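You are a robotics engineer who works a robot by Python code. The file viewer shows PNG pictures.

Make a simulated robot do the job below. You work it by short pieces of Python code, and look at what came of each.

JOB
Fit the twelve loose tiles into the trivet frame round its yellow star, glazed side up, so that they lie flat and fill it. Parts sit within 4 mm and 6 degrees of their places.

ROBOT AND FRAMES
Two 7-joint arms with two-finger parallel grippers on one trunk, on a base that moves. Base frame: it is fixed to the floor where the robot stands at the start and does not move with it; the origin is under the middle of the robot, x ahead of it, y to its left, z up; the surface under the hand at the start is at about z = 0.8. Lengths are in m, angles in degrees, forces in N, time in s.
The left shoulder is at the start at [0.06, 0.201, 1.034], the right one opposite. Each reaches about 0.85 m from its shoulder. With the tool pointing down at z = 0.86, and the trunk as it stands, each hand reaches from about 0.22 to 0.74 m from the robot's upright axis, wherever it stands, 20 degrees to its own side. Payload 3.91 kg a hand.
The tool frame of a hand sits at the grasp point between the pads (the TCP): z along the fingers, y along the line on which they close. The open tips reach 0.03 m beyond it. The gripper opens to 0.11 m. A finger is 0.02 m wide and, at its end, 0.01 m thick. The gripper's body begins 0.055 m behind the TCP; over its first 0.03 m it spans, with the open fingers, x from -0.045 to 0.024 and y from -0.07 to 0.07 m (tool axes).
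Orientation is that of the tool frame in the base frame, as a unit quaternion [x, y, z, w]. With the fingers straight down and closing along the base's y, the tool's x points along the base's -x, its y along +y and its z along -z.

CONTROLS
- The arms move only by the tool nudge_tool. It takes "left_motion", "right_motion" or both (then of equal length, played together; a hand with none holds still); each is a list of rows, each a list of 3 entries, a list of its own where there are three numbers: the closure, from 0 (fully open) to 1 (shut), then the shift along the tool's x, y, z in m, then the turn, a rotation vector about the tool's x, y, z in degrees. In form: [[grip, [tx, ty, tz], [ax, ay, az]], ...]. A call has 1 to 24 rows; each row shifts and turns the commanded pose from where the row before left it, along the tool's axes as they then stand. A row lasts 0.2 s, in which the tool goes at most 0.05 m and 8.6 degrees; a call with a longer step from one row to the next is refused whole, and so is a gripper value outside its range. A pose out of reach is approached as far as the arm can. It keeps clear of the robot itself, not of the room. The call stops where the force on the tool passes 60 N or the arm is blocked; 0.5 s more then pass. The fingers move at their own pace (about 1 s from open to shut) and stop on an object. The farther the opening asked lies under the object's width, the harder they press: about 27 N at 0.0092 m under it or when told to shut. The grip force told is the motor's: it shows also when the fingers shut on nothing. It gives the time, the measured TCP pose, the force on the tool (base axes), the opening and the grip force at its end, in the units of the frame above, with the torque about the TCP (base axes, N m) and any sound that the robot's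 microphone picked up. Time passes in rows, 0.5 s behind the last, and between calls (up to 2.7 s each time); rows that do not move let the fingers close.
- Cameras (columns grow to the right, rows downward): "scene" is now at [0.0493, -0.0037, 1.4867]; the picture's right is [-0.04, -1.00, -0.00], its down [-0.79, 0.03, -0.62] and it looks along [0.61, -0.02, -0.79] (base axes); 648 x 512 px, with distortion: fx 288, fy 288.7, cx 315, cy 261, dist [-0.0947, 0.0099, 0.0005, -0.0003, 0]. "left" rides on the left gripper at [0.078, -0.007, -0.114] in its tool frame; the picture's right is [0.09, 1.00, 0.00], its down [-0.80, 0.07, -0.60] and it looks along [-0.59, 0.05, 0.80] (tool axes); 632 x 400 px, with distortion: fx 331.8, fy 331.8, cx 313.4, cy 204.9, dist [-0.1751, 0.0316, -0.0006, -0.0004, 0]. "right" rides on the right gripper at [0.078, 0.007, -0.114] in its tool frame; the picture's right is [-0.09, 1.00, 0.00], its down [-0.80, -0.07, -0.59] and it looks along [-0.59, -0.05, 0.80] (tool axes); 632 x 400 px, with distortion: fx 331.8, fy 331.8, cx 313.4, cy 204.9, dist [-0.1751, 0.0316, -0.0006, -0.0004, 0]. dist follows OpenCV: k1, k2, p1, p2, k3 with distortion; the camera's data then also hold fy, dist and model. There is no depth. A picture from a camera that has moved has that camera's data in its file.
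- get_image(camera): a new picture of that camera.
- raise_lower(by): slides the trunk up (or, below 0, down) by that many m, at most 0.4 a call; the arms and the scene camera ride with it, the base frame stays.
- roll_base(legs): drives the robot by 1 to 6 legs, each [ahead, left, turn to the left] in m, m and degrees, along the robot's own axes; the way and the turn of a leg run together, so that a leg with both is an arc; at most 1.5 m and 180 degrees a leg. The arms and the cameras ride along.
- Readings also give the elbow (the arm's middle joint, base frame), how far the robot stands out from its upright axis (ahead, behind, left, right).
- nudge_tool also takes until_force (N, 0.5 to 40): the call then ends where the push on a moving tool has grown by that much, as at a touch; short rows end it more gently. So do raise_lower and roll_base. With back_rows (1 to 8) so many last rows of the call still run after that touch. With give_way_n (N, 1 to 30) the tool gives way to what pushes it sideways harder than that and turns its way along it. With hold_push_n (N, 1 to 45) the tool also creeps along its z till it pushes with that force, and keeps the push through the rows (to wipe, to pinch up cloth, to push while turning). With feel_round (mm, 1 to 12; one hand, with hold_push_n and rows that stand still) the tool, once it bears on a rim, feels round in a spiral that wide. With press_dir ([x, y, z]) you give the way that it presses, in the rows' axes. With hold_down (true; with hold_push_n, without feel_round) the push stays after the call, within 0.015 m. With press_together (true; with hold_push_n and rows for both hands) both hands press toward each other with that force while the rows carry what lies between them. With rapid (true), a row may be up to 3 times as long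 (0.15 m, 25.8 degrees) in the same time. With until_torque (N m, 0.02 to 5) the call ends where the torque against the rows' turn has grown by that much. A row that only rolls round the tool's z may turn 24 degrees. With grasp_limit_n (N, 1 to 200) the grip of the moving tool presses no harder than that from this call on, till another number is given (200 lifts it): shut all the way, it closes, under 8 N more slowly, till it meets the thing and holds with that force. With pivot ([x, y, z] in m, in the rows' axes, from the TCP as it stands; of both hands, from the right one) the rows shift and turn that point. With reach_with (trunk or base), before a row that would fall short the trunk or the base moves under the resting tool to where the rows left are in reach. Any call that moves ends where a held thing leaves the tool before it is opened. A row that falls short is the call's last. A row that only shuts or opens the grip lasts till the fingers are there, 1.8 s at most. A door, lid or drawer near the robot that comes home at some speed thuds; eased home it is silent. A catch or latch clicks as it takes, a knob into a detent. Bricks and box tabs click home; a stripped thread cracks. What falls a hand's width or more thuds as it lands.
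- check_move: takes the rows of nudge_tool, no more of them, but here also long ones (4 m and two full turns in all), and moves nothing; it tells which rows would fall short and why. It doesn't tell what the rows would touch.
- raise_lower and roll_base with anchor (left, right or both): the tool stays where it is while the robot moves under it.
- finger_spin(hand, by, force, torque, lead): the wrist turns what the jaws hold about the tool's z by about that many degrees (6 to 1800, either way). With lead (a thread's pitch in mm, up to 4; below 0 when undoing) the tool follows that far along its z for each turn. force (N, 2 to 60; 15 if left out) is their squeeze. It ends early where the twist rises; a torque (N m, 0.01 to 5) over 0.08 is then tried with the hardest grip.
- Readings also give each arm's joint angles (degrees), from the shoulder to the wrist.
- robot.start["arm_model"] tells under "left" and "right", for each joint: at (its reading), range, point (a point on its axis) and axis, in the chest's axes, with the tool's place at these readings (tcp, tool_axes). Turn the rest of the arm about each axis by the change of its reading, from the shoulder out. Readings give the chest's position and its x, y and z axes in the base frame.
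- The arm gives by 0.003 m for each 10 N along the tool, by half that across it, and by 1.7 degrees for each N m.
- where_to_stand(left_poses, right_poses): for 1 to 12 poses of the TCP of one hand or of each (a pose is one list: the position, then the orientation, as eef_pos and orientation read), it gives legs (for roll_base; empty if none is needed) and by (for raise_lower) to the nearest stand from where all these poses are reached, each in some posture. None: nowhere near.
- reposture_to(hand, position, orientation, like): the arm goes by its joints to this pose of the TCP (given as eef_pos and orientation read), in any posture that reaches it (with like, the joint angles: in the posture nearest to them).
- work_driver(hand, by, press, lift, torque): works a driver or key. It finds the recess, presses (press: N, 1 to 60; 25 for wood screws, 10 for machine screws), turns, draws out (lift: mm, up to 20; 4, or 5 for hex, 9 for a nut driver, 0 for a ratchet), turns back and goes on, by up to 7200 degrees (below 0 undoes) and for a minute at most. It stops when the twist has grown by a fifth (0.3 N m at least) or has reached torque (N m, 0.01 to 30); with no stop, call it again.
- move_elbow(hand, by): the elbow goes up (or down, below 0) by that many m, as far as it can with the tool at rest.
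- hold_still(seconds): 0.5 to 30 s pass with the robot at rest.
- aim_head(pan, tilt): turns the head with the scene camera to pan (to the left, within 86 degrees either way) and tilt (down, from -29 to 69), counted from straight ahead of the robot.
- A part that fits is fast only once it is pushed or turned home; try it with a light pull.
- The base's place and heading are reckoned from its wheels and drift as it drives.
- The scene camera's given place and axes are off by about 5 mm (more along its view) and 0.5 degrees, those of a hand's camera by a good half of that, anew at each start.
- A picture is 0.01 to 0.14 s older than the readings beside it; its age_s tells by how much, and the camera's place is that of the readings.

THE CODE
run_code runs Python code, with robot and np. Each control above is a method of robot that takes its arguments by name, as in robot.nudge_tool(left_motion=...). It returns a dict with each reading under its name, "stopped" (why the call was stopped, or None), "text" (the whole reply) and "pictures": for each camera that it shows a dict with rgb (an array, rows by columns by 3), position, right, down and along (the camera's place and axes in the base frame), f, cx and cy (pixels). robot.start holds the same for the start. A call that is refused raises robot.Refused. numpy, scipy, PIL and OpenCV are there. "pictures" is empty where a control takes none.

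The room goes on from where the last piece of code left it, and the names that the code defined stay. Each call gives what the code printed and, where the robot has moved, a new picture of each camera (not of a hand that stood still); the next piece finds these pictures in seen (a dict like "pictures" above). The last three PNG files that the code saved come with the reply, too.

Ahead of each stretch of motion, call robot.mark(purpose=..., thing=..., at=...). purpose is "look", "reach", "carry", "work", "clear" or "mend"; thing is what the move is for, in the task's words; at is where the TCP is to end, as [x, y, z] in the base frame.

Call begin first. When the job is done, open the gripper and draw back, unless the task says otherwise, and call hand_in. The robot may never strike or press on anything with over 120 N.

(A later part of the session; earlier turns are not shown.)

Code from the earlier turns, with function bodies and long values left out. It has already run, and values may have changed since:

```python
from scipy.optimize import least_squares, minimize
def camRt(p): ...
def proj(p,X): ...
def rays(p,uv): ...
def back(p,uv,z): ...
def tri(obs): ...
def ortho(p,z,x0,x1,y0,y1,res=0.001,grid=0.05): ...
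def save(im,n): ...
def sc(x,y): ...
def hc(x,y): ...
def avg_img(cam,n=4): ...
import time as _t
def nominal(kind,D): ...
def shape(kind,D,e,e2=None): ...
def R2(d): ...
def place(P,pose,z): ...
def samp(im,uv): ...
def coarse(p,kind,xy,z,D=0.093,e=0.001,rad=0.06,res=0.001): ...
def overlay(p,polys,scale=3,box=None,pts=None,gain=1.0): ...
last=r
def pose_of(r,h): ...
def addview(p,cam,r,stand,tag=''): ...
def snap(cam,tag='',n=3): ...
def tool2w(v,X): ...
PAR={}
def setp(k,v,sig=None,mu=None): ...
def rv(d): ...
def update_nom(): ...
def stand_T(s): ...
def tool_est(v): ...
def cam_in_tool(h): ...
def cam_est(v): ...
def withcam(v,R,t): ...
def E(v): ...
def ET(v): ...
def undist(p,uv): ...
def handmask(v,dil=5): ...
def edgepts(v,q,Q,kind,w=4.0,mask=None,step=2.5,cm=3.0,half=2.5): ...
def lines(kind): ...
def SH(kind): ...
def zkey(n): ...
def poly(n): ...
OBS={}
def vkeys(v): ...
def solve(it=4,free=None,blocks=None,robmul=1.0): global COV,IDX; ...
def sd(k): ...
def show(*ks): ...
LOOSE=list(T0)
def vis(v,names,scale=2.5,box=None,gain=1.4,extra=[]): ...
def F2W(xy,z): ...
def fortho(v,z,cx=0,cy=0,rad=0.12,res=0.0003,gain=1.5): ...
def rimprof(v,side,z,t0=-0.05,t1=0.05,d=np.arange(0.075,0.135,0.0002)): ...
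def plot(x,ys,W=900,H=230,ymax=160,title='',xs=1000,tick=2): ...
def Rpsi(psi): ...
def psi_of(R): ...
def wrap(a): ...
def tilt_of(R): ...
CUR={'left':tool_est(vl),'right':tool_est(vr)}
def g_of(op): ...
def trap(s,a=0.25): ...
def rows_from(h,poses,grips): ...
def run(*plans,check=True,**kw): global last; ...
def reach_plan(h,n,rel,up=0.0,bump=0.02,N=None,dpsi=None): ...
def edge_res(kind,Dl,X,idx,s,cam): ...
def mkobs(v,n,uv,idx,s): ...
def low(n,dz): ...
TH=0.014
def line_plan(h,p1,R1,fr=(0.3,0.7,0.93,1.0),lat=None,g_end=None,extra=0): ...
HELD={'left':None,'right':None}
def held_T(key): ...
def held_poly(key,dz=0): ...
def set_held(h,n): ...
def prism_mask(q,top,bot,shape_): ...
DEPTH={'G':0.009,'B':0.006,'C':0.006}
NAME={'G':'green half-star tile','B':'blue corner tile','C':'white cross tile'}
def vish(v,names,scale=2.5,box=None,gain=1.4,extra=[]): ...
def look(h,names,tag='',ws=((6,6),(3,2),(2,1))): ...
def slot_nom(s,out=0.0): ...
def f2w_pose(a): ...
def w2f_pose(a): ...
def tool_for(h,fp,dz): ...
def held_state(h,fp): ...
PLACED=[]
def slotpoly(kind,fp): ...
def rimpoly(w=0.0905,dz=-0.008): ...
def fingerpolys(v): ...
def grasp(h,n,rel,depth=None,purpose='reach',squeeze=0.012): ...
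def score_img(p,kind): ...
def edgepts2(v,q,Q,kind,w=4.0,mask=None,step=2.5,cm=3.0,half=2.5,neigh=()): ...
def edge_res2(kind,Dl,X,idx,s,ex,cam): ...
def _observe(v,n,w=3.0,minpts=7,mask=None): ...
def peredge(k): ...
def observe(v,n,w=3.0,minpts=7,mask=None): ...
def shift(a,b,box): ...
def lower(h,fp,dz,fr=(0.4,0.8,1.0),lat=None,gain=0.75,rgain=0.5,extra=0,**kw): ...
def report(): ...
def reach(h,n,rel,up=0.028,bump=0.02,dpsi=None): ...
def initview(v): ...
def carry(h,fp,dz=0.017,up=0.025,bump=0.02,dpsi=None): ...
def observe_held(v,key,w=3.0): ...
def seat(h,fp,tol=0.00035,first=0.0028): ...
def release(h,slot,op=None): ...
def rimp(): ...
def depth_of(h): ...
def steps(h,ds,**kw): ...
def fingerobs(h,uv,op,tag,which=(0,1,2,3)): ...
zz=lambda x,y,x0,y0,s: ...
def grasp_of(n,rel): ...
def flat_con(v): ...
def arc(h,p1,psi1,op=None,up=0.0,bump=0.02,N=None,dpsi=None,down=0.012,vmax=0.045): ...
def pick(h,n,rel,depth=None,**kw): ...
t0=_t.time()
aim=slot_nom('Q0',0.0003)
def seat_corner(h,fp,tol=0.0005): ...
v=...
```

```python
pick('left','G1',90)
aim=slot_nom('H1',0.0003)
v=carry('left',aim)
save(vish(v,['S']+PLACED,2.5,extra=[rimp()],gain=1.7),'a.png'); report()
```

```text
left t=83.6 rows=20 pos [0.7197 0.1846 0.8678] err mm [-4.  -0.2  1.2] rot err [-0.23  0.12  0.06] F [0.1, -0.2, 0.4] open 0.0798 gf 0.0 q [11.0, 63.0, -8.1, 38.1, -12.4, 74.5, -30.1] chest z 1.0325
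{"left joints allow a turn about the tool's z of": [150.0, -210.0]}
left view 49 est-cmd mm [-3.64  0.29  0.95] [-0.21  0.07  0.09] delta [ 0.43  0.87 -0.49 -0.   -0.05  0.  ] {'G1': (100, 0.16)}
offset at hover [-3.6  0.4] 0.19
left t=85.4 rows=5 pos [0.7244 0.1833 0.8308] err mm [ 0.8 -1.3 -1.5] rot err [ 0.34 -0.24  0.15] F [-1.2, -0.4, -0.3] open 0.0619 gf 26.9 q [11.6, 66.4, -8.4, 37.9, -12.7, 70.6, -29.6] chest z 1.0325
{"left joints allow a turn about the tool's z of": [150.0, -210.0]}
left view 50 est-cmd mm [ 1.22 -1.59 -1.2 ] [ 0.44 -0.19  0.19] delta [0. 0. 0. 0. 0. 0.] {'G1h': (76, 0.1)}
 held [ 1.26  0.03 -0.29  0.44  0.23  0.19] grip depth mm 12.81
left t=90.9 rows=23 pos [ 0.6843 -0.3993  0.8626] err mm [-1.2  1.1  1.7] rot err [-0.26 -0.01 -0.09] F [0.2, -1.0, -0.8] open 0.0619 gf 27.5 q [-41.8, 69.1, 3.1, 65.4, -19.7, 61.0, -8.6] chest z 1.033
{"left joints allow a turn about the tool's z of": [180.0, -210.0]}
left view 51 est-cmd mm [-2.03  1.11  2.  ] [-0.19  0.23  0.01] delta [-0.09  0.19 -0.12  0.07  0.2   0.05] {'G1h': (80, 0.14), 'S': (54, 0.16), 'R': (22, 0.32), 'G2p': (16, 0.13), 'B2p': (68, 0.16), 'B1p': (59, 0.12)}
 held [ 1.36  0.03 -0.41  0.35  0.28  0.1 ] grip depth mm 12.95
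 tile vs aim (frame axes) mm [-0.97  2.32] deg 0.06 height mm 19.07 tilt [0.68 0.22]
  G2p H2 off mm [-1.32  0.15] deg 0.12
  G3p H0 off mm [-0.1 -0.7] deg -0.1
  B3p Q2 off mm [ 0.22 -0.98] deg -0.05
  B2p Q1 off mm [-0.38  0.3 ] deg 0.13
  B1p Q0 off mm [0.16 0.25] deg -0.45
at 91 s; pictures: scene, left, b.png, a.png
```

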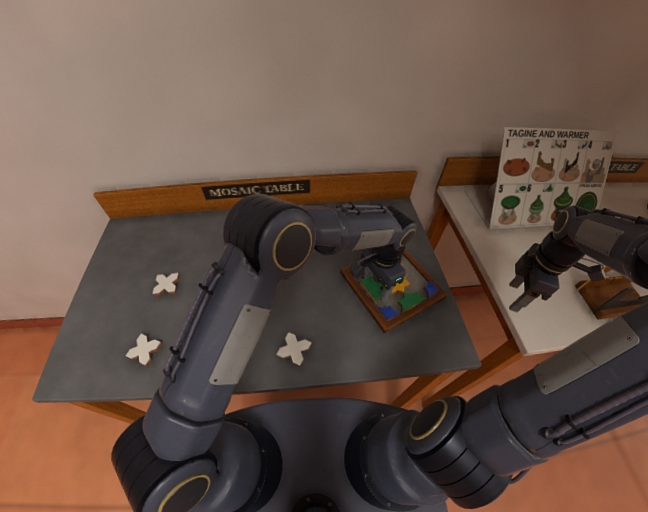

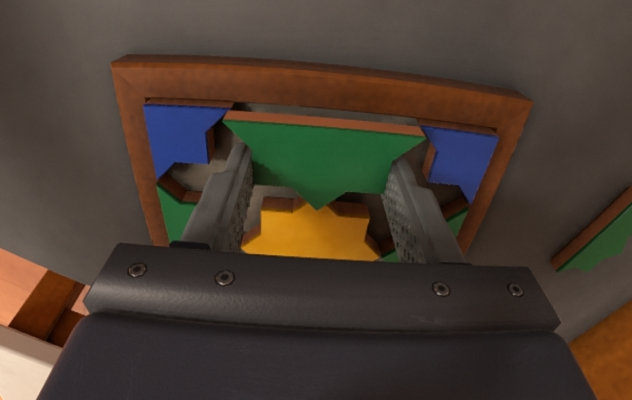

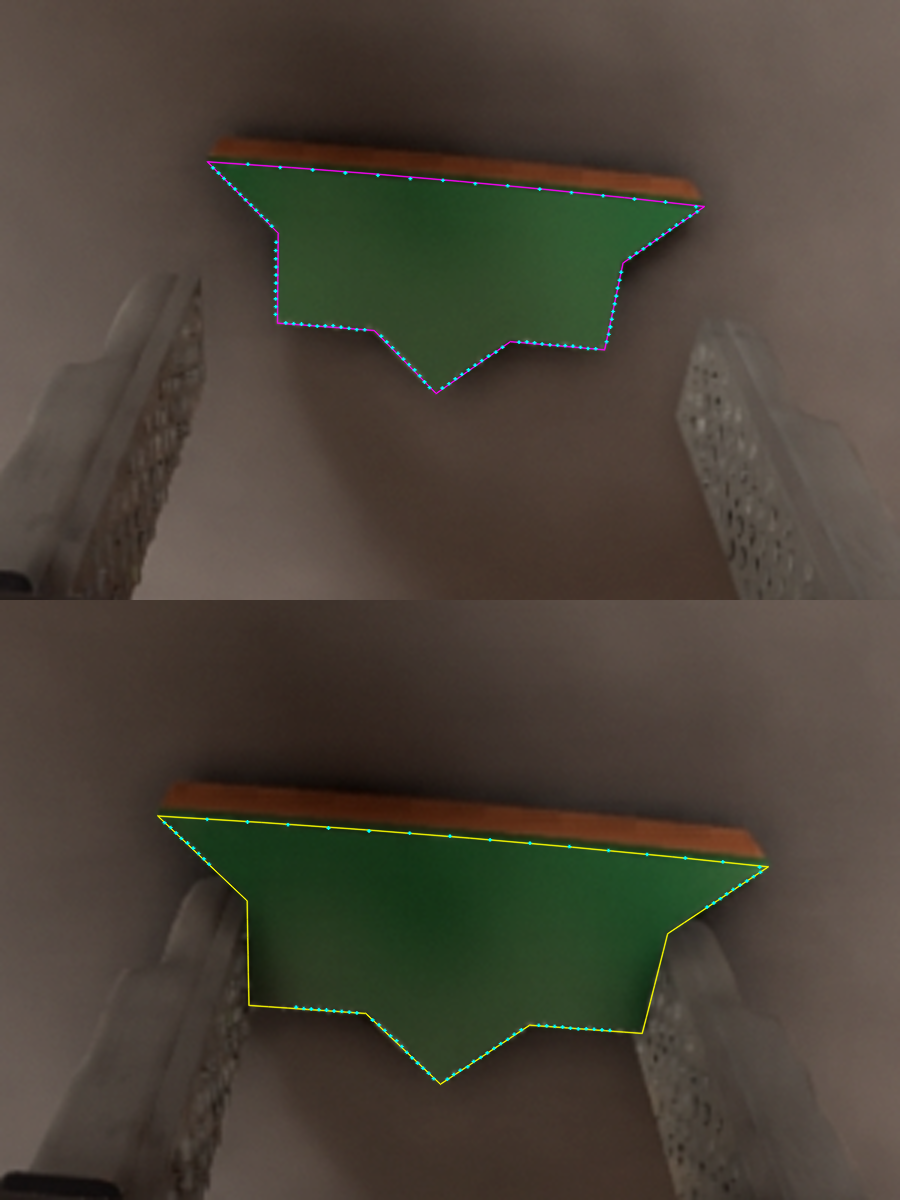

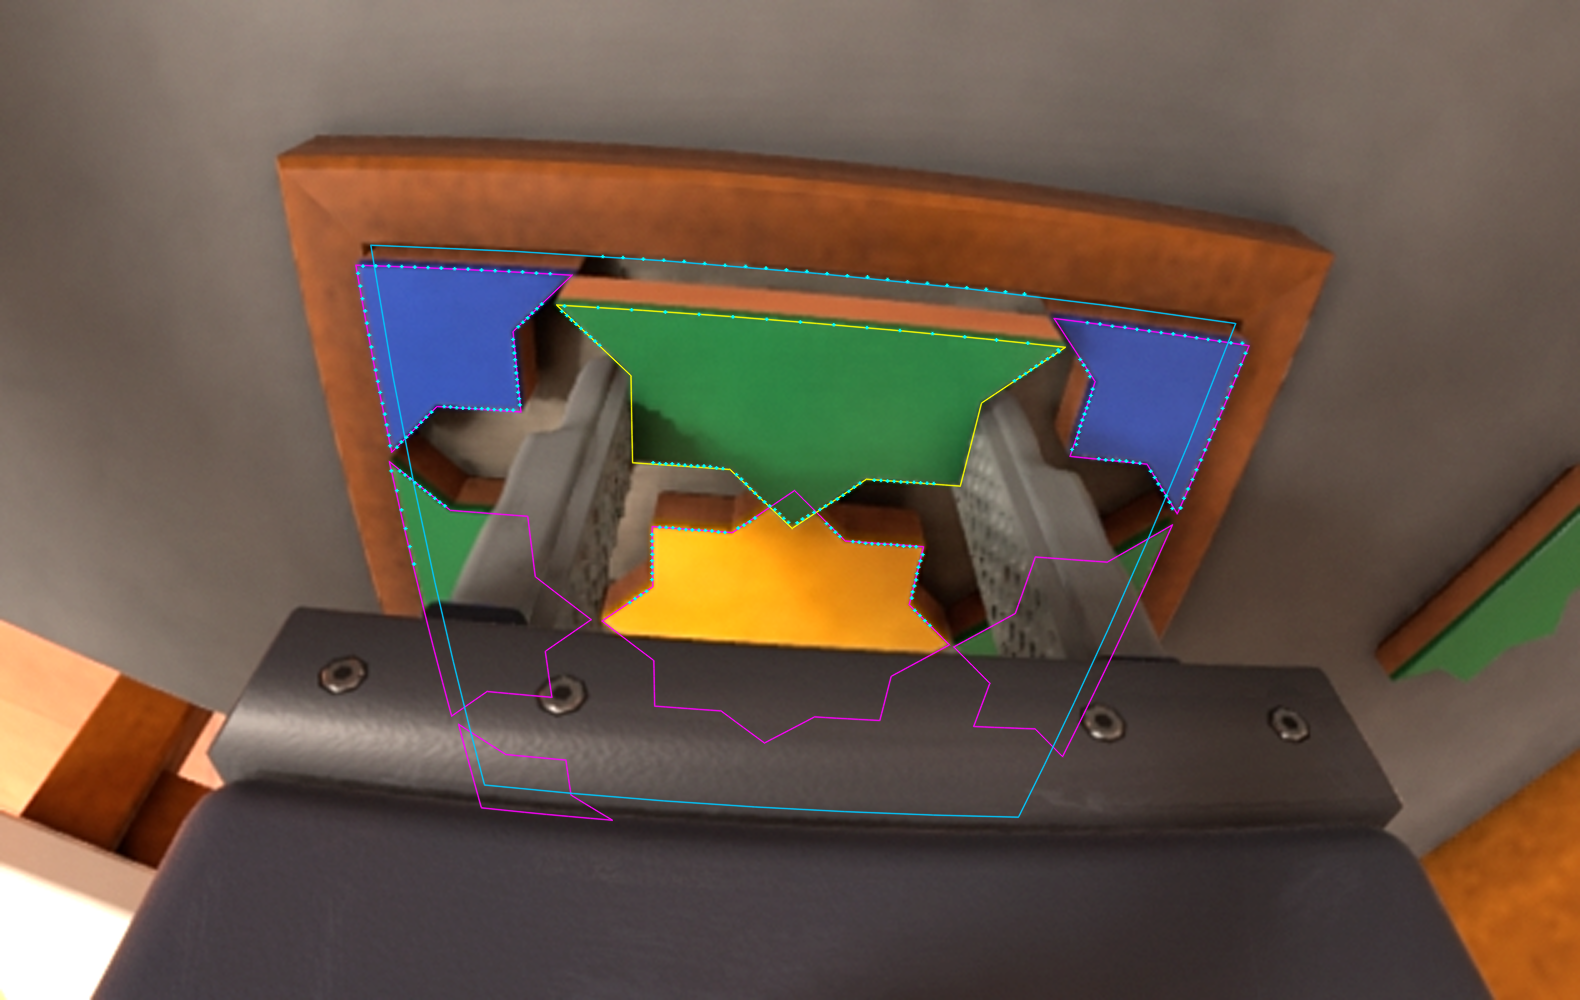

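```python
def seat_half(h,fp):
    nrm=fp[:2]/np.linalg.norm(fp[:2]); tg=np.array([-nrm[1],nrm[0]])
    good=lambda d,a,z:abs(d@tg)<0.00035 and -0.0004<d@nrm<0.0008 and abs(a)<0.45 and z<0.0011
    v=lower(h,fp,0.0085,fr=(0.2,0.6,1.0),lat=(0.8,1,1),gain=0.85,rgain=0.75,extra=1)
    d,a,z=v['state']; assert np.abs(d).max()<0.002 and z<0.011
    v=lower(h,fp,0.0012,fr=(0.25,0.7,1.0),lat=(0.9,1,1),gain=0.6,extra=1)
    for i in range(3):
        d,a,z=v['state']
        if np.linalg.norm(last[h+'_wrist_force'])>4 or good(d,a,z): break
        v=lower(h,fp,0.0004,fr=(1.0,),gain=0.55,rgain=0.0,extra=1)
    v['ok']=good(*v['state']) and np.linalg.norm(last[h+'_wrist_force'])<4
    return v
v=seat_half('left',aim)
if v['ok']: v=release('left','H1')
save(vish(v,['S']+PLACED,2.5,extra=[rimp()],gain=1.7),'a.png')
```

```text
left t=91.8 rows=4 pos [ 0.6849 -0.4003  0.8521] err mm [-0.3 -0.  -0.3] rot err [-0.16 -0.14 -0.06] F [-1.5, 0.4, -0.9] open 0.0619 gf 26.4 q [-41.8, 70.3, 2.8, 65.2, -20.1, 59.7, -8.3] chest z 1.033
{"left joints allow a turn about the tool's z of": [180.0, -210.0]}
left view 52 est-cmd mm [-0.14  0.19 -0.59] [0.   0.06 0.07] delta [ 0.63 -0.01 -0.19  0.05  0.14 -0.03] {'G1h': (79, 0.09), 'S': (54, 0.17), 'G2p': (18, 0.12), 'G3p': (7, 0.1), 'B2p': (77, 0.16), 'B1p': (66, 0.14)}
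 held [ 1.39  0.01 -0.47  0.32  0.29  0.09] grip depth mm 13.02
 tile vs aim (frame axes) mm [-0.14  0.65] deg 0.1 height mm 7.99 tilt [0.22 0.02]
left t=92.8 rows=4 pos [ 0.685  -0.4006  0.8462] err mm [-0.4 -0.3  1.2] rot err [-0.17 -0.09 -0.07] F [0.2, 0.2, -0.7] open 0.0619 gf 26.9 q [-41.7, 71.0, 2.7, 65.1, -20.2, 59.0, -8.2] chest z 1.033
{"left joints allow a turn about the tool's z of": [180.0, -210.0]}
left view 53 est-cmd mm [ 0.04 -0.39  0.62] [-0.06  0.06  0.06] delta [ 0.51  0.56 -0.33  0.08  0.13  0.07] {'G1h': (79, 0.1), 'S': (54, 0.11), 'G2p': (18, 0.16), 'G3p': (7, 0.11), 'B2p': (78, 0.15), 'B1p': (69, 0.15)}
 held [ 1.42  0.01 -0.51  0.29  0.3   0.07] grip depth mm 13.06
 tile vs aim (frame axes) mm [-0.32 -0.02] deg 0.12 height mm 1.85 tilt [0.16 0.05]
left t=93.7 rows=2 pos [ 0.6851 -0.4009  0.844 ] err mm [-0.4 -0.3 -0.1] rot err [ 0.2  -0.3  -0.32] F [0.5, 0.1, -0.8] open 0.0619 gf 26.8 q [-41.8, 71.0, 2.6, 65.4, -20.4, 58.7, -8.3] chest z 1.033
{"left joints allow a turn about the tool's z of": [180.0, -210.0]}
left view 54 est-cmd mm [-0.61  0.09 -0.32] [ 0.22 -0.19 -0.2 ] delta [ 0.18  0.55 -0.05  0.01  0.12  0.02] {'G1h': (79, 0.11), 'S': (54, 0.2), 'G2p': (16, 0.1), 'G3p': (8, 0.07), 'B2p': (78, 0.15), 'B1p': (68, 0.12)}
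 held [ 1.46 -0.   -0.58  0.29  0.29  0.06] grip depth mm 13.14
 tile vs aim (frame axes) mm [-0.44  0.54] deg -0.13 height mm 0.16 tilt [-0.05 -0.17]
left t=94.3 rows=2 pos [ 0.6864 -0.4011  0.8435] err mm [ 1.1 -0.6 -0.6] rot err [-0.01 -0.1  -0.19] F [1.3, -0.8, -1.9] open 0.0619 gf 26.7 q [-41.8, 71.2, 2.6, 65.0, -20.4, 58.9, -8.4] chest z 1.033
{"left joints allow a turn about the tool's z of": [180.0, -210.0]}
left view 55 est-cmd mm [ 0.72 -0.35 -0.24] [-0.05  0.04 -0.11] delta [ 0.12 -0.23 -0.29  0.01  0.12  0.07] {'G1h': (78, 0.12), 'S': (53, 0.17), 'G2p': (18, 0.14), 'G3p': (8, 0.07), 'B2p': (78, 0.13), 'B1p': (69, 0.09)}
 held [ 1.49 -0.01 -0.63  0.28  0.28  0.05] grip depth mm 13.2
 tile vs aim (frame axes) mm [ 0.07 -0.46] deg -0.16 height mm 0.23 tilt [-0.02 -0.12]
left t=94.8 rows=2 pos [ 0.6863 -0.4011  0.8435] err mm [ 0.5 -0.4 -0.5] rot err [ 0.03 -0.14 -0.17] F [1.0, -0.5, 0.4] open 0.0619 gf 27.1 q [-41.8, 71.2, 2.6, 65.1, -20.4, 58.8, -8.3] chest z 1.033
{"left joints allow a turn about the tool's z of": [180.0, -210.0]}
left view 56 est-cmd mm [ 0.1  -0.07 -0.16] [ 0.   -0.01 -0.05] delta [ 0.1  -0.17 -0.27  0.01  0.12  0.08] {'G1h': (78, 0.11), 'S': (53, 0.17), 'G2p': (18, 0.14), 'G3p': (8, 0.07), 'B2p': (78, 0.13), 'B1p': (69, 0.12)}
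 held [ 1.51 -0.02 -0.67  0.28  0.28  0.05] grip depth mm 13.25
 tile vs aim (frame axes) mm [ 0.06 -0.29] deg -0.12 height mm 0.29 tilt [-0.04 -0.12]
left t=95.6 rows=1 pos [ 0.6862 -0.4009  0.8438] err mm [ 0.3 -0.1 -0. ] rot err [ 0.03 -0.13 -0.11] F [-0.6, -0.3, 0.9] open 0.0727 gf 0.1 q [-41.8, 71.2, 2.6, 65.0, -20.3, 59.0, -8.4] chest z 1.033
{'left_mean force': [-0.07, -0.26, -0.23], 'right_mean force': [0.08, 0.11, 0.21], "left joints allow a turn about the tool's z of": [180.0, -210.0]}
left view 57 est-cmd mm [-0.07  0.1   0.18] [0.03 0.06 0.  ] delta [ 0.11 -0.19 -0.33  0.02  0.13  0.08] {'S': (55, 0.17), 'G2p': (12, 0.15), 'B2p': (69, 0.1), 'B1p': (62, 0.12), 'G1p': (86, 0.14)}
  G2p H2 off mm [-1.39  0.15] deg 0.17
  G3p H0 off mm [-0.03 -0.66] deg -0.07
  B3p Q2 off mm [ 0.18 -1.05] deg -0.04
  B2p Q1 off mm [-0.48  0.45] deg 0.09
  B1p Q0 off mm [0.23 0.49] deg -0.34
  G1p H1 off mm [0.01 0.01] deg -0.18
at 96 s; pictures: scene, left, a.png
```

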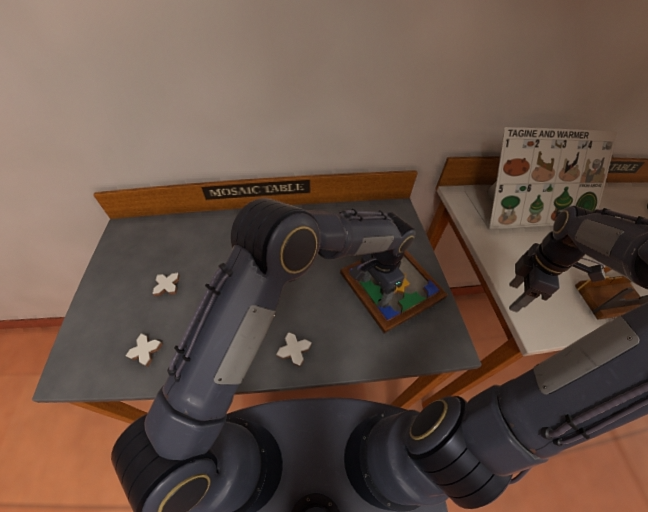

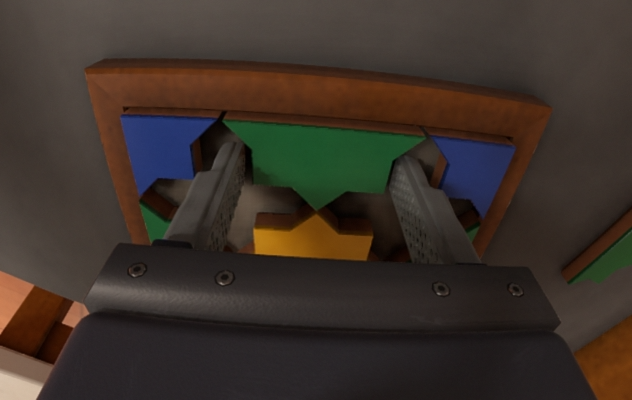

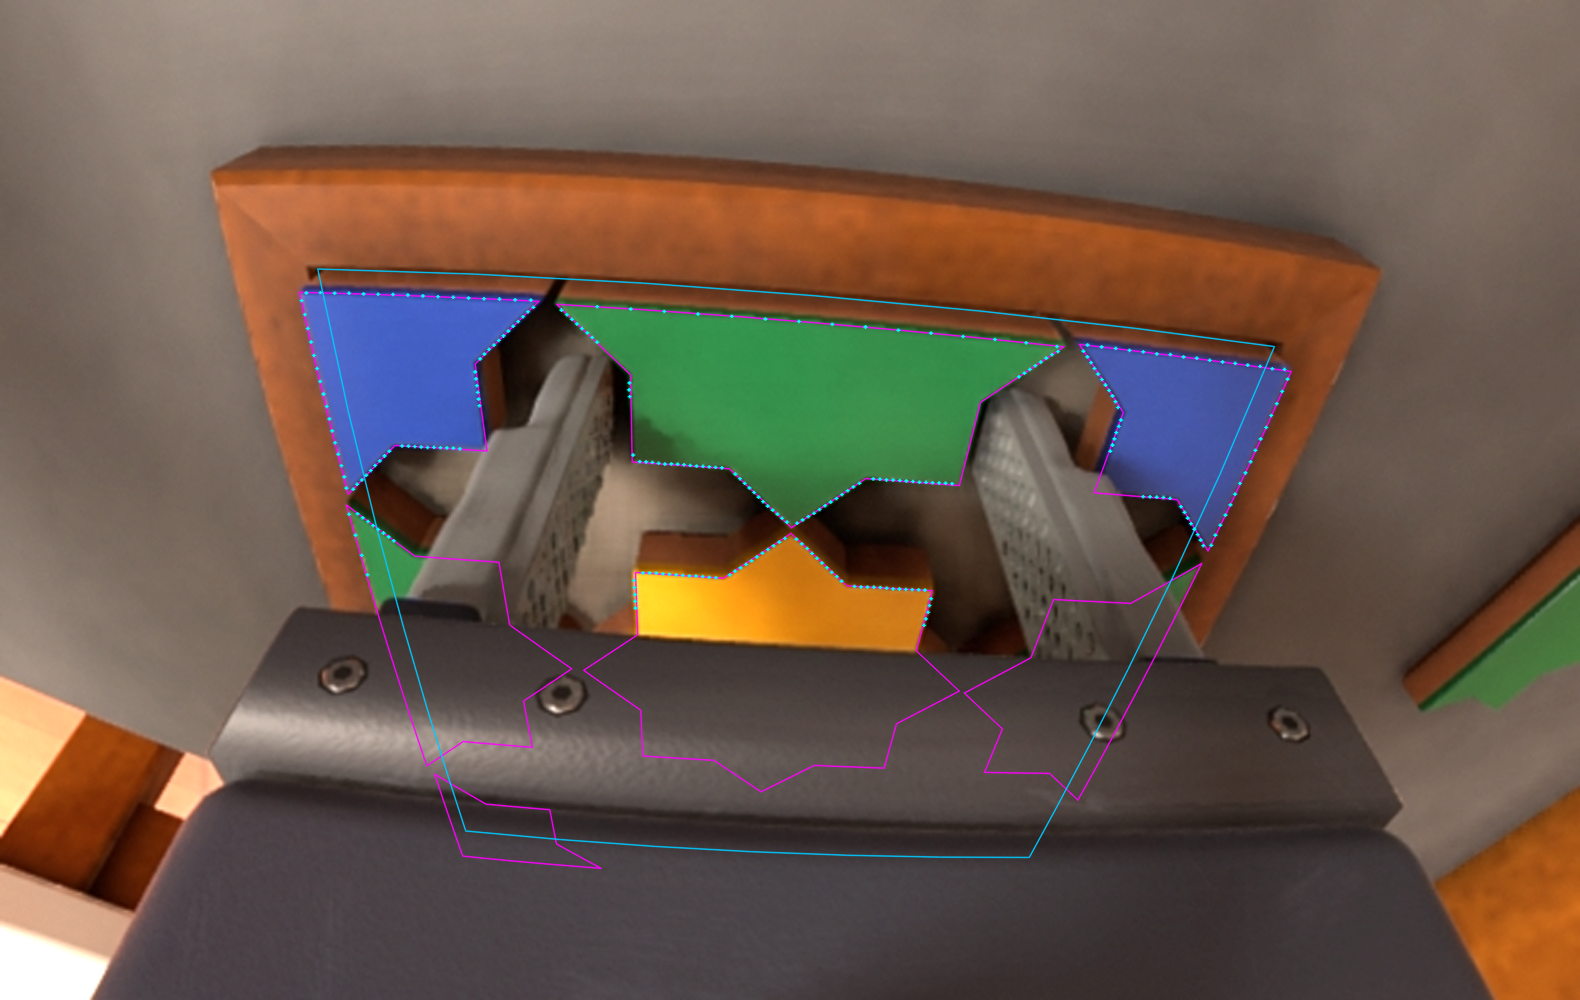

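```python
def sdist(P,Q):
    """signed distance of points P to polygon Q (positive outside)"""
    A=Q[None]; B=np.roll(Q,-1,0)[None]; X=P[:,None]; T=B-A
    t=np.clip(((X-A)*T).sum(-1)/(T*T).sum(-1),0,1); d=np.linalg.norm(X-A-t[...,None]*T,axis=-1).min(1)
    with np.errstate(all='ignore'):
        c=((A[...,1]>X[...,1])!=(B[...,1]>X[...,1]))&(X[...,0]<T[...,0]*(X[...,1]-A[...,1])/T[...,1]+A[...,0])
    return np.where(c.sum(1)%2==1,-d,d)
def gaps(kind,fp):
    P=place(SH(kind),fp,0)[:,:2]; out={}
    for n in ['S']+PLACED:
        Q=place(SH(n[0]),w2f_pose(PAR[n]),0)[:,:2]; g=np.r_[sdist(P,Q),sdist(Q,P)]
        if g.min()<0.005: out[n]=g*1000
    return out
def best_pose(kind,slot):
    s=slot_nom(slot)
    def f(x):
        g=np.concatenate(list(gaps(kind,s+x*[.001,.001,1]).values())); return np.log(np.exp(-g*5).sum())/5
    x=minimize(f,np.zeros(3),method='Powell').x; fp=s+x*[.001,.001,1]
    print(slot,'best offset',x.round(2),{k:round(float(g.min()),2) for k,g in gaps(kind,fp).items()}); return fp
best_pose('C','X1'); best_pose('C','X0')
DEPTH['C']=0.010
vg=pick('left','C1',-45)
```

```text
X1 best offset [-0.41  0.13 -0.22] {'S': 1.01, 'G2p': 1.01, 'B2p': 1.1, 'G1p': 1.03}
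X0 best offset [ 0.14 -0.03 -0.1 ] {'S': 0.99, 'G3p': 0.89, 'B1p': 0.99, 'G1p': 0.92}
left t=100.6 rows=23 pos [0.3795 0.1321 0.8649] err mm [-0.7  1.  -1.7] rot err [-0.01 -0.23  0.17] F [-0.6, -0.6, -0.6] open 0.0759 gf 0.1 q [16.8, 16.3, -23.2, 119.4, -16.3, 33.9, -47.2] chest z 1.0332
{"left joints allow a turn about the tool's z of": [140.0, -290.0]}
left view 58 est-cmd mm [-1.36  2.09 -2.23] [ 0.04 -0.13  0.15] delta [-1.05  1.4  -0.15  0.17  0.02  0.01] {'C1': (174, 0.09), 'C3': (23, 0.09)}
offset at hover [-1.4  2.2] 0.17
left t=103.0 rows=5 pos [0.3807 0.1289 0.8346] err mm [ 0.5 -2.2 -0.2] rot err [-0.23 -0.1  -0.04] F [0.6, 0.2, 0.1] open 0.0547 gf 27.2 q [18.7, 21.5, -22.6, 120.0, -15.5, 28.1, -47.6] chest z 1.0332
{"left joints allow a turn about the tool's z of": [150.0, -290.0]}
left view 59 est-cmd mm [ 0.53 -0.71 -1.15] [-0.12 -0.09 -0.02] delta [-0.1   1.06 -0.78  0.05  0.02  0.01] {'C1h': (150, 0.13), 'C3': (26, 0.04)}
 held [ 0.3  -0.15 -0.47 -0.29  0.05 -0.12] grip depth mm 10.5
at 103 s; pictures: scene, left, b.png
```

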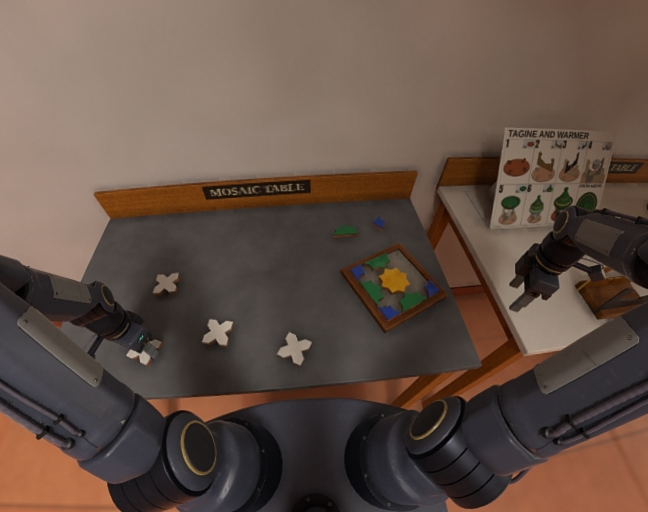

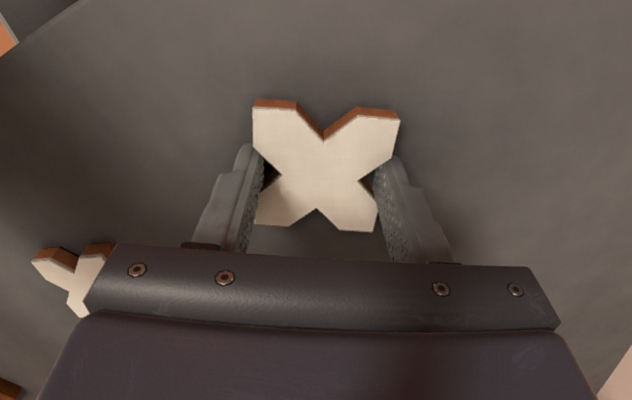

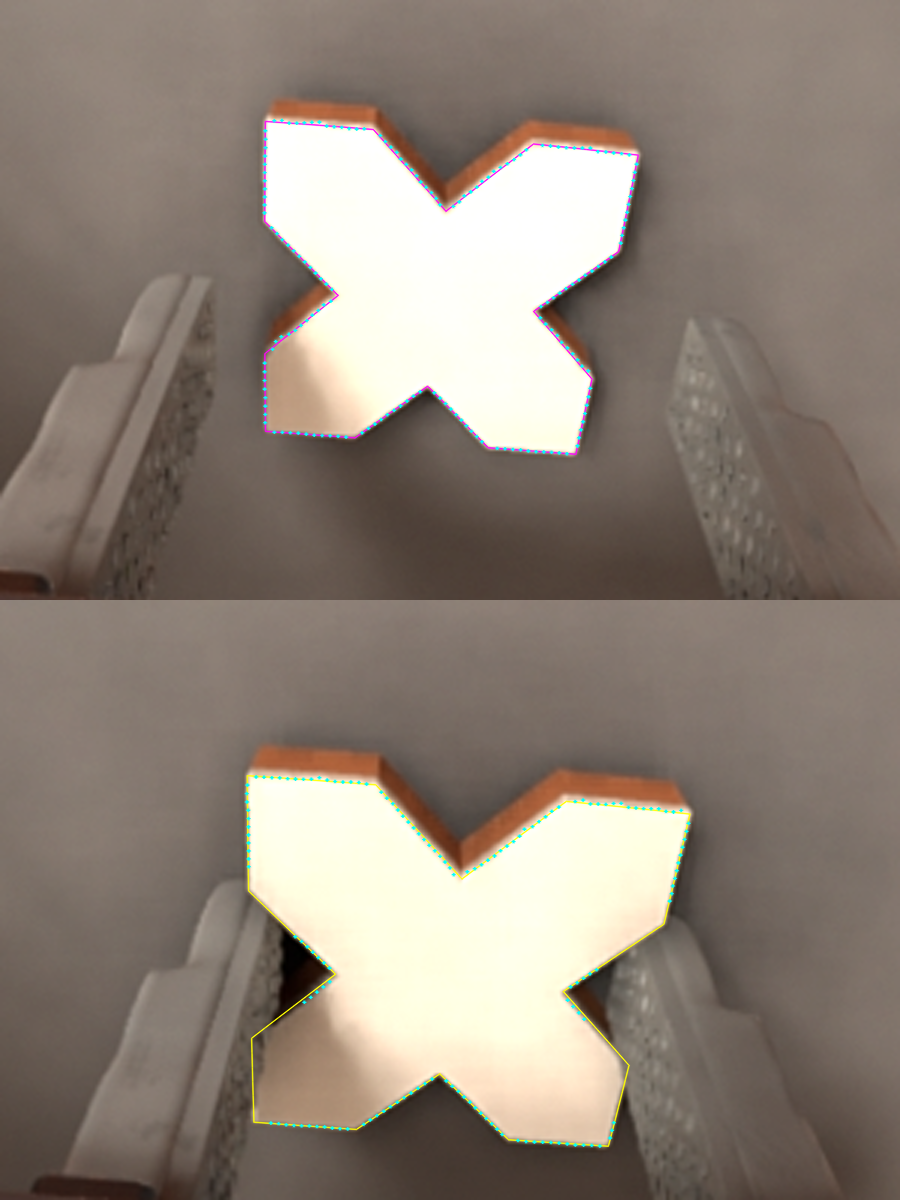

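```python
aim=best_pose('C','X1')
robot.mark(purpose='carry',thing=NAME['C'],at=[float(x) for x in tool_for('left',aim,0.011)[0]])
r=run(line_plan('left',CUR['left'][0]+[0,0,0.007],CUR['left'][1],fr=(0.4,1.0))); assert not r['stopped']
h0=PAR['C1h'].copy(); vb=look('left',LOOSE,'lift')
assert np.abs((PAR['C1h']-h0)[3:]).max()<1.0 and np.abs((PAR['C1h']-h0)[:3]).max()<0.0008
v=carry('left',aim,dz=0.019,up=0.02)
save(vish(v,['S']+PLACED,2.5,gain=1.4),'a.png'); report()
```

```text
X1 best offset [-0.41  0.13 -0.22] {'S': 1.0, 'G2p': 1.0, 'B2p': 1.1, 'G1p': 1.03}
left t=103.9 rows=2 pos [0.3804 0.1292 0.8405] err mm [ 0.2 -1.8 -0.7] rot err [-0.13 -0.04 -0.02] F [0.6, 0.2, -1.0] open 0.0547 gf 26.9 q [18.2, 20.3, -22.7, 120.0, -15.7, 29.3, -47.4] chest z 1.0332
{"left joints allow a turn about the tool's z of": [150.0, -290.0]}
left view 60 est-cmd mm [ 0.55 -1.05 -1.11] [-0.02  0.02 -0.09] delta [-0.15  0.14 -0.2   0.02  0.01 -0.  ] {'C1h': (150, 0.13), 'C3': (23, 0.06)}
 held [ 0.32 -0.13 -0.52 -0.16  0.1  -0.08] grip depth mm 10.56
left t=109.9 rows=24 pos [ 0.666  -0.4433  0.868 ] err mm [0.8 1.5 2.7] rot err [-0.11  0.12 -0.06] F [-0.4, -0.3, -0.6] open 0.0547 gf 27.3 q [-51.1, 71.4, -5.2, 62.3, -9.0, 61.8, 34.8] chest z 1.0339
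{"left joints allow a turn about the tool's z of": [230.0, -160.0]}
left view 61 est-cmd mm [ 1.26 -0.4   2.75] [-0.11  0.05 -0.04] delta [-0.15 -1.82 -0.27  0.07 -0.1   0.03] {'C1h': (150, 0.12), 'G2p': (31, 0.1), 'B3p': (31, 0.09), 'B2p': (84, 0.1), 'B1p': (26, 0.21), 'G1p': (23, 0.12)}
 held [ 0.3  -0.12 -0.49 -0.11  0.07 -0.04] grip depth mm 10.52
 tile vs aim (frame axes) mm [ 0.63 -1.15] deg -0.08 height mm 21.71 tilt [ 0.11 -0.01]
  G2p H2 off mm [-1.37  0.15] deg 0.15
  G3p H0 off mm [-0.03 -0.66] deg -0.07
  B3p Q2 off mm [ 0.1  -1.09] deg 0.05
  B2p Q1 off mm [-0.46  0.46] deg 0.09
  B1p Q0 off mm [0.21 0.5 ] deg -0.31
  G1p H1 off mm [ 0.02 -0.01] deg -0.2
at 110 s; pictures: scene, left, a.png
```

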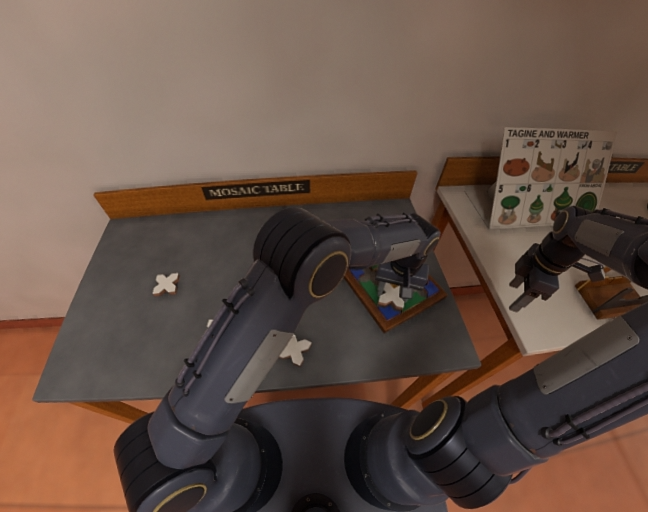

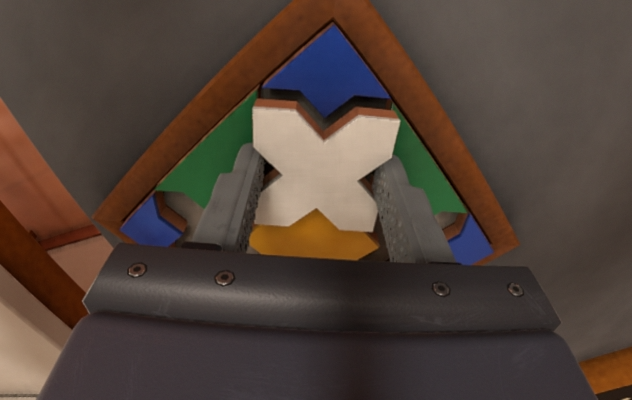

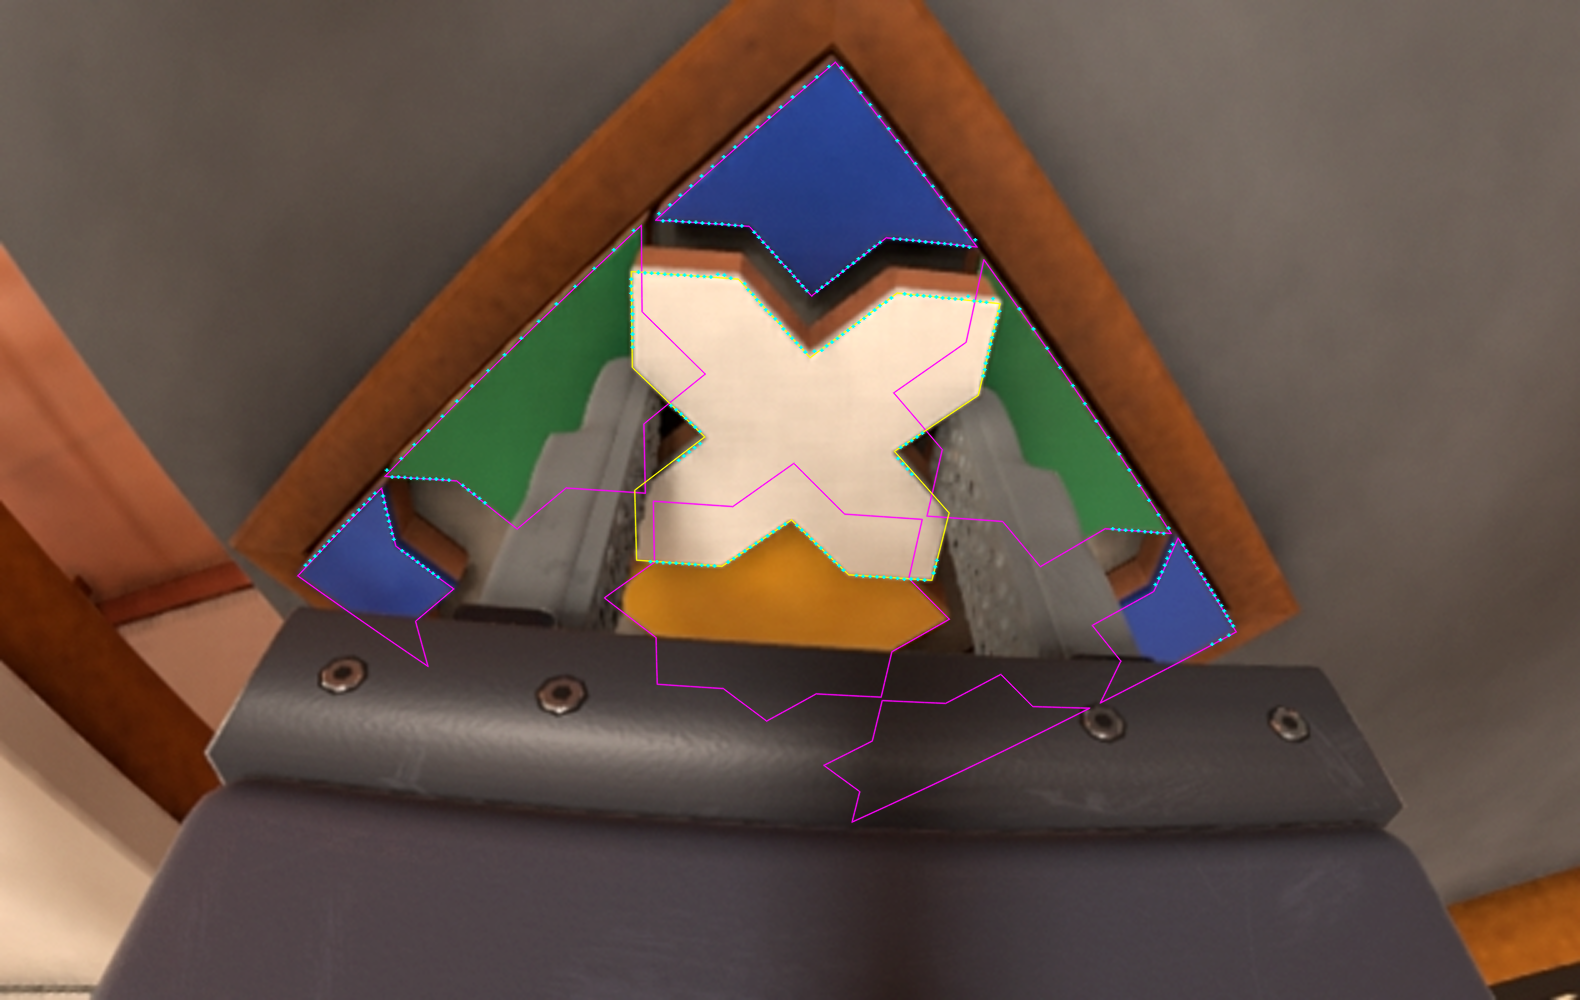

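```python
def held_fp(h):
    key=HELD[h]; tp,tR=CUR[h]; p,R=held_T(key); W=tR@R; X=tp+tR@(p+R@[0,0,-TH])
    return w2f_pose(np.r_[X[:2],np.degrees(np.arctan2(W[1,0],W[0,0]))])
def mingap(h):
    g={k:round(float(x.min()),2) for k,x in gaps(HELD[h][0],held_fp(h)).items()}; print(' gaps',g); return min(g.values())
def enter(h,fp):
    v=lower(h,fp,0.0155,fr=(0.45,0.85,1.0),lat=(0.8,1,1),gain=0.85,rgain=0.7,extra=1)
    if mingap(h)<-0.1: v=lower(h,fp,0.0150,fr=(1.0,),gain=0.6,rgain=0.4,extra=1); mingap(h)
    v=lower(h,fp,0.0124,fr=(0.15,0.65,1.0),lat=(1,1,1),gain=0.55,rgain=0.3,extra=1); mingap(h)
    print(last[h+'_ft_torque']); return v
v=enter('left',aim)
save(vish(v,['S']+PLACED,4,(130,20,510,270),gain=1.3),'a.png')
```

```text
left t=110.9 rows=4 pos [ 0.6665 -0.4444  0.8618] err mm [ 1.1  0.5 -0. ] rot err [ 0.    0.15 -0.09] F [0.5, 0.2, -0.5] open 0.0547 gf 27.3 q [-51.1, 71.8, -5.2, 62.8, -9.0, 60.9, 34.9] chest z 1.0338
{"left joints allow a turn about the tool's z of": [230.0, -160.0]}
left view 62 est-cmd mm [-0.16 -0.4   0.04] [ 0.02  0.08 -0.07] delta [-0.43 -0.57  0.37  0.07 -0.    0.04] {'C1h': (147, 0.11), 'S': (7, 0.42), 'G2p': (30, 0.08), 'B3p': (27, 0.12), 'B2p': (31, 0.11), 'B1p': (24, 0.13), 'G1p': (22, 0.11)}
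 held [ 0.29 -0.11 -0.49 -0.11  0.05 -0.02] grip depth mm 10.53
 tile vs aim (frame axes) mm [-0.32 -0.33] deg -0.1 height mm 15.53 tilt [ 0.1  -0.02]
 gaps {'S': 0.63, 'G2p': 0.71, 'B2p': 0.78, 'G1p': 1.37}
left t=111.8 rows=4 pos [ 0.6661 -0.4441  0.8584] err mm [ 0.9  0.9 -0.3] rot err [-0.01  0.09 -0.07] F [0.9, 0.5, -0.2] open 0.0547 gf 27.1 q [-51.0, 72.0, -5.3, 62.9, -9.1, 60.6, 34.9] chest z 1.0338
{"left joints allow a turn about the tool's z of": [230.0, -160.0]}
left view 63 est-cmd mm [-0.3  -0.07  0.18] [ 0.01  0.04 -0.06] delta [-1.12 -1.47  0.73  0.05 -0.02  0.1 ] {'C1h': (149, 0.12), 'S': (8, 0.41), 'G2p': (30, 0.11), 'B3p': (24, 0.13), 'B2p': (30, 0.12), 'B1p': (22, 0.17), 'G1p': (23, 0.13)}
 held [ 0.32 -0.11 -0.52 -0.12  0.04 -0.02] grip depth mm 10.57
 tile vs aim (frame axes) mm [-0.48  0.01] deg -0.11 height mm 12.61 tilt [ 0.1  -0.03]
 gaps {'S': 0.98, 'G2p': 1.05, 'B2p': 0.61, 'G1p': 1.02}
[-0.03, -0.01, -0.01]
at 112 s; pictures: scene, left, a.png
```

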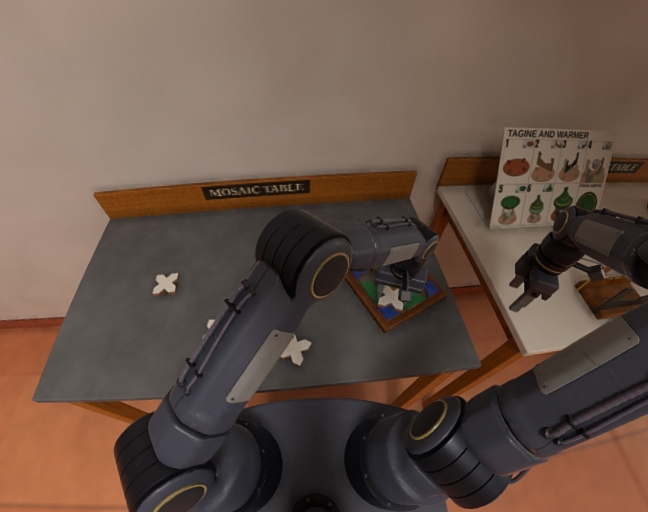

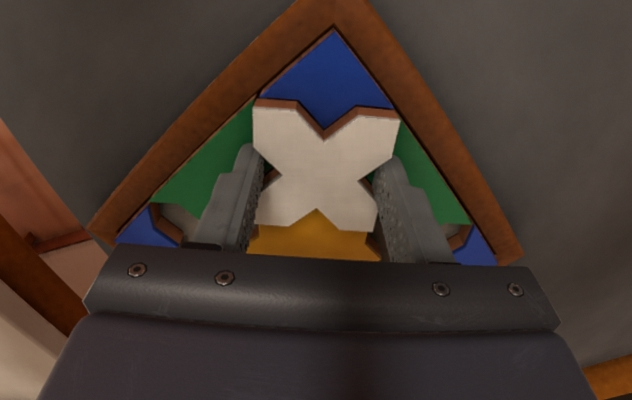

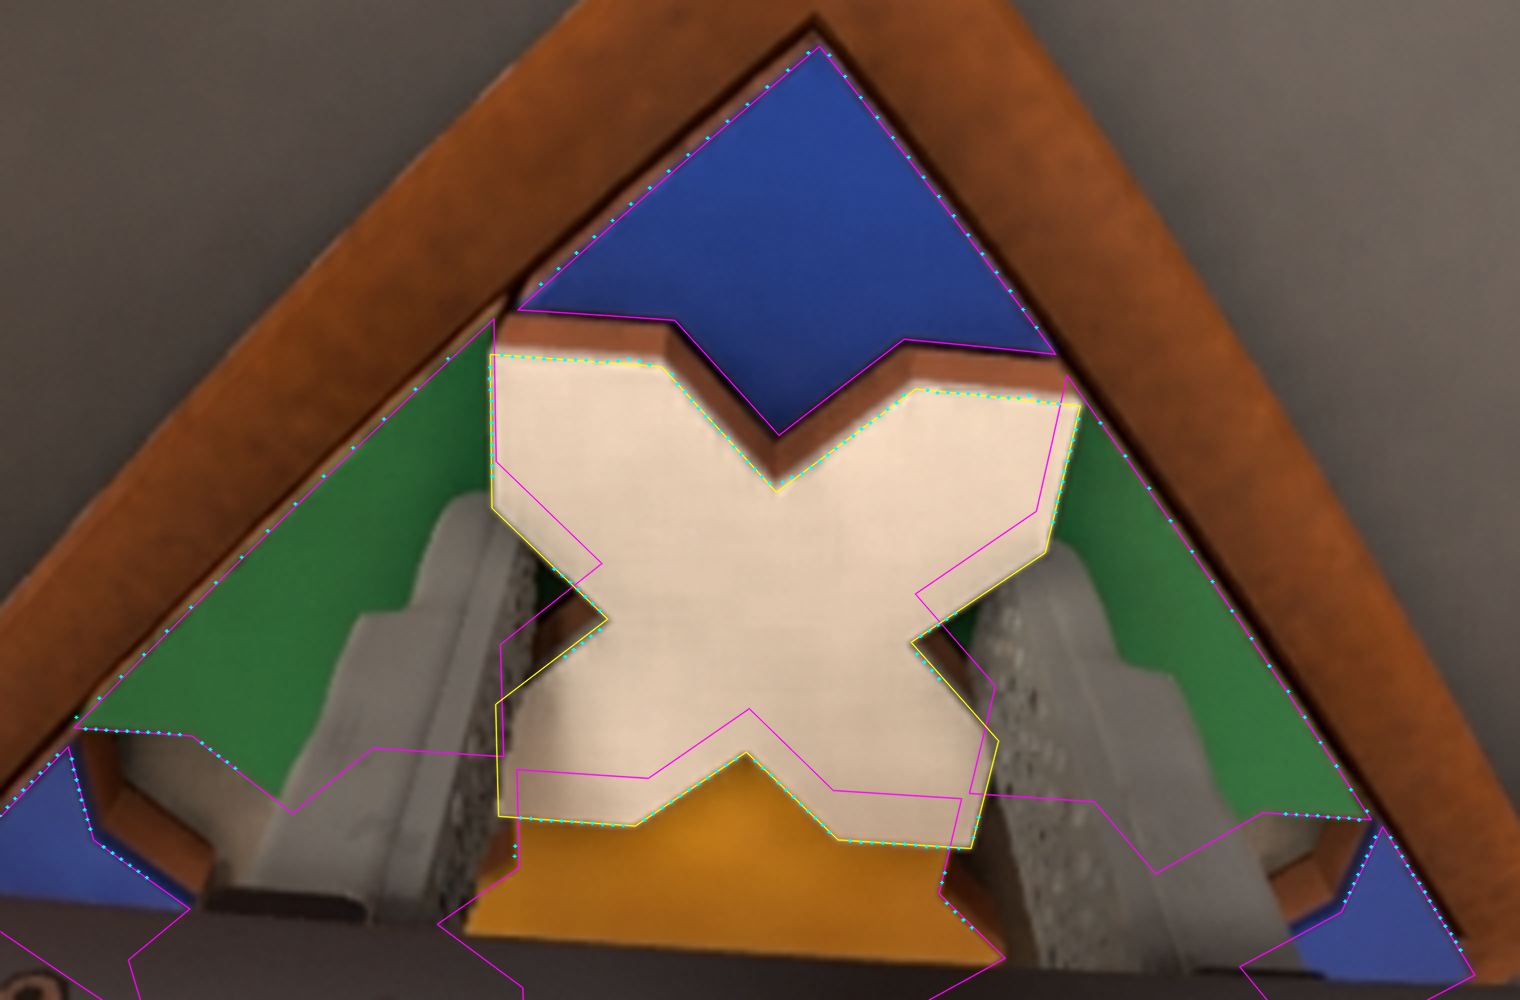

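```python
def finish_cross(h,fp,slot):
    v=lower(h,fp,depth_of(h)+0.0008,fr=(0.7,1.0),gain=0.5,rgain=0.0); g=mingap(h); d,a,z=v['state']
    if z<0.0127 and np.linalg.norm(last[h+'_wrist_force'])<3 and g>-0.2: v=release(h,slot)
    return v
v=finish_cross('left',aim,'X1')
save(vish(v,['S']+PLACED,4,(130,20,510,270),gain=1.3),'a.png')
```

```text
left t=112.4 rows=2 pos [ 0.6663 -0.4443  0.8575] err mm [ 1.2  0.6 -0.2] rot err [ 0.1  -0.18  0.28] F [-1.8, -1.3, 2.4] open 0.0547 gf 27.0 q [-51.1, 72.1, -5.5, 62.9, -9.1, 60.4, 35.3] chest z 1.0339
{"left joints allow a turn about the tool's z of": [230.0, -160.0]}
left view 64 est-cmd mm [ 0.15 -0.13  0.59] [ 0.14 -0.17  0.33] delta [-0.63 -1.07  0.4   0.1  -0.03  0.07] {'C1h': (148, 0.12), 'G2p': (30, 0.08), 'B3p': (24, 0.08), 'B2p': (30, 0.11), 'B1p': (21, 0.24), 'G1p': (23, 0.09)}
 held [ 0.35 -0.11 -0.55 -0.12  0.02 -0.02] grip depth mm 10.61
 tile vs aim (frame axes) mm [-0.17 -0.19] deg 0.27 height mm 11.99 tilt [-0.09 -0.17]
 gaps {'S': 0.96, 'G2p': 0.74, 'B2p': 0.87, 'G1p': 1.05}
at 112 s; pictures: scene, a.png
```

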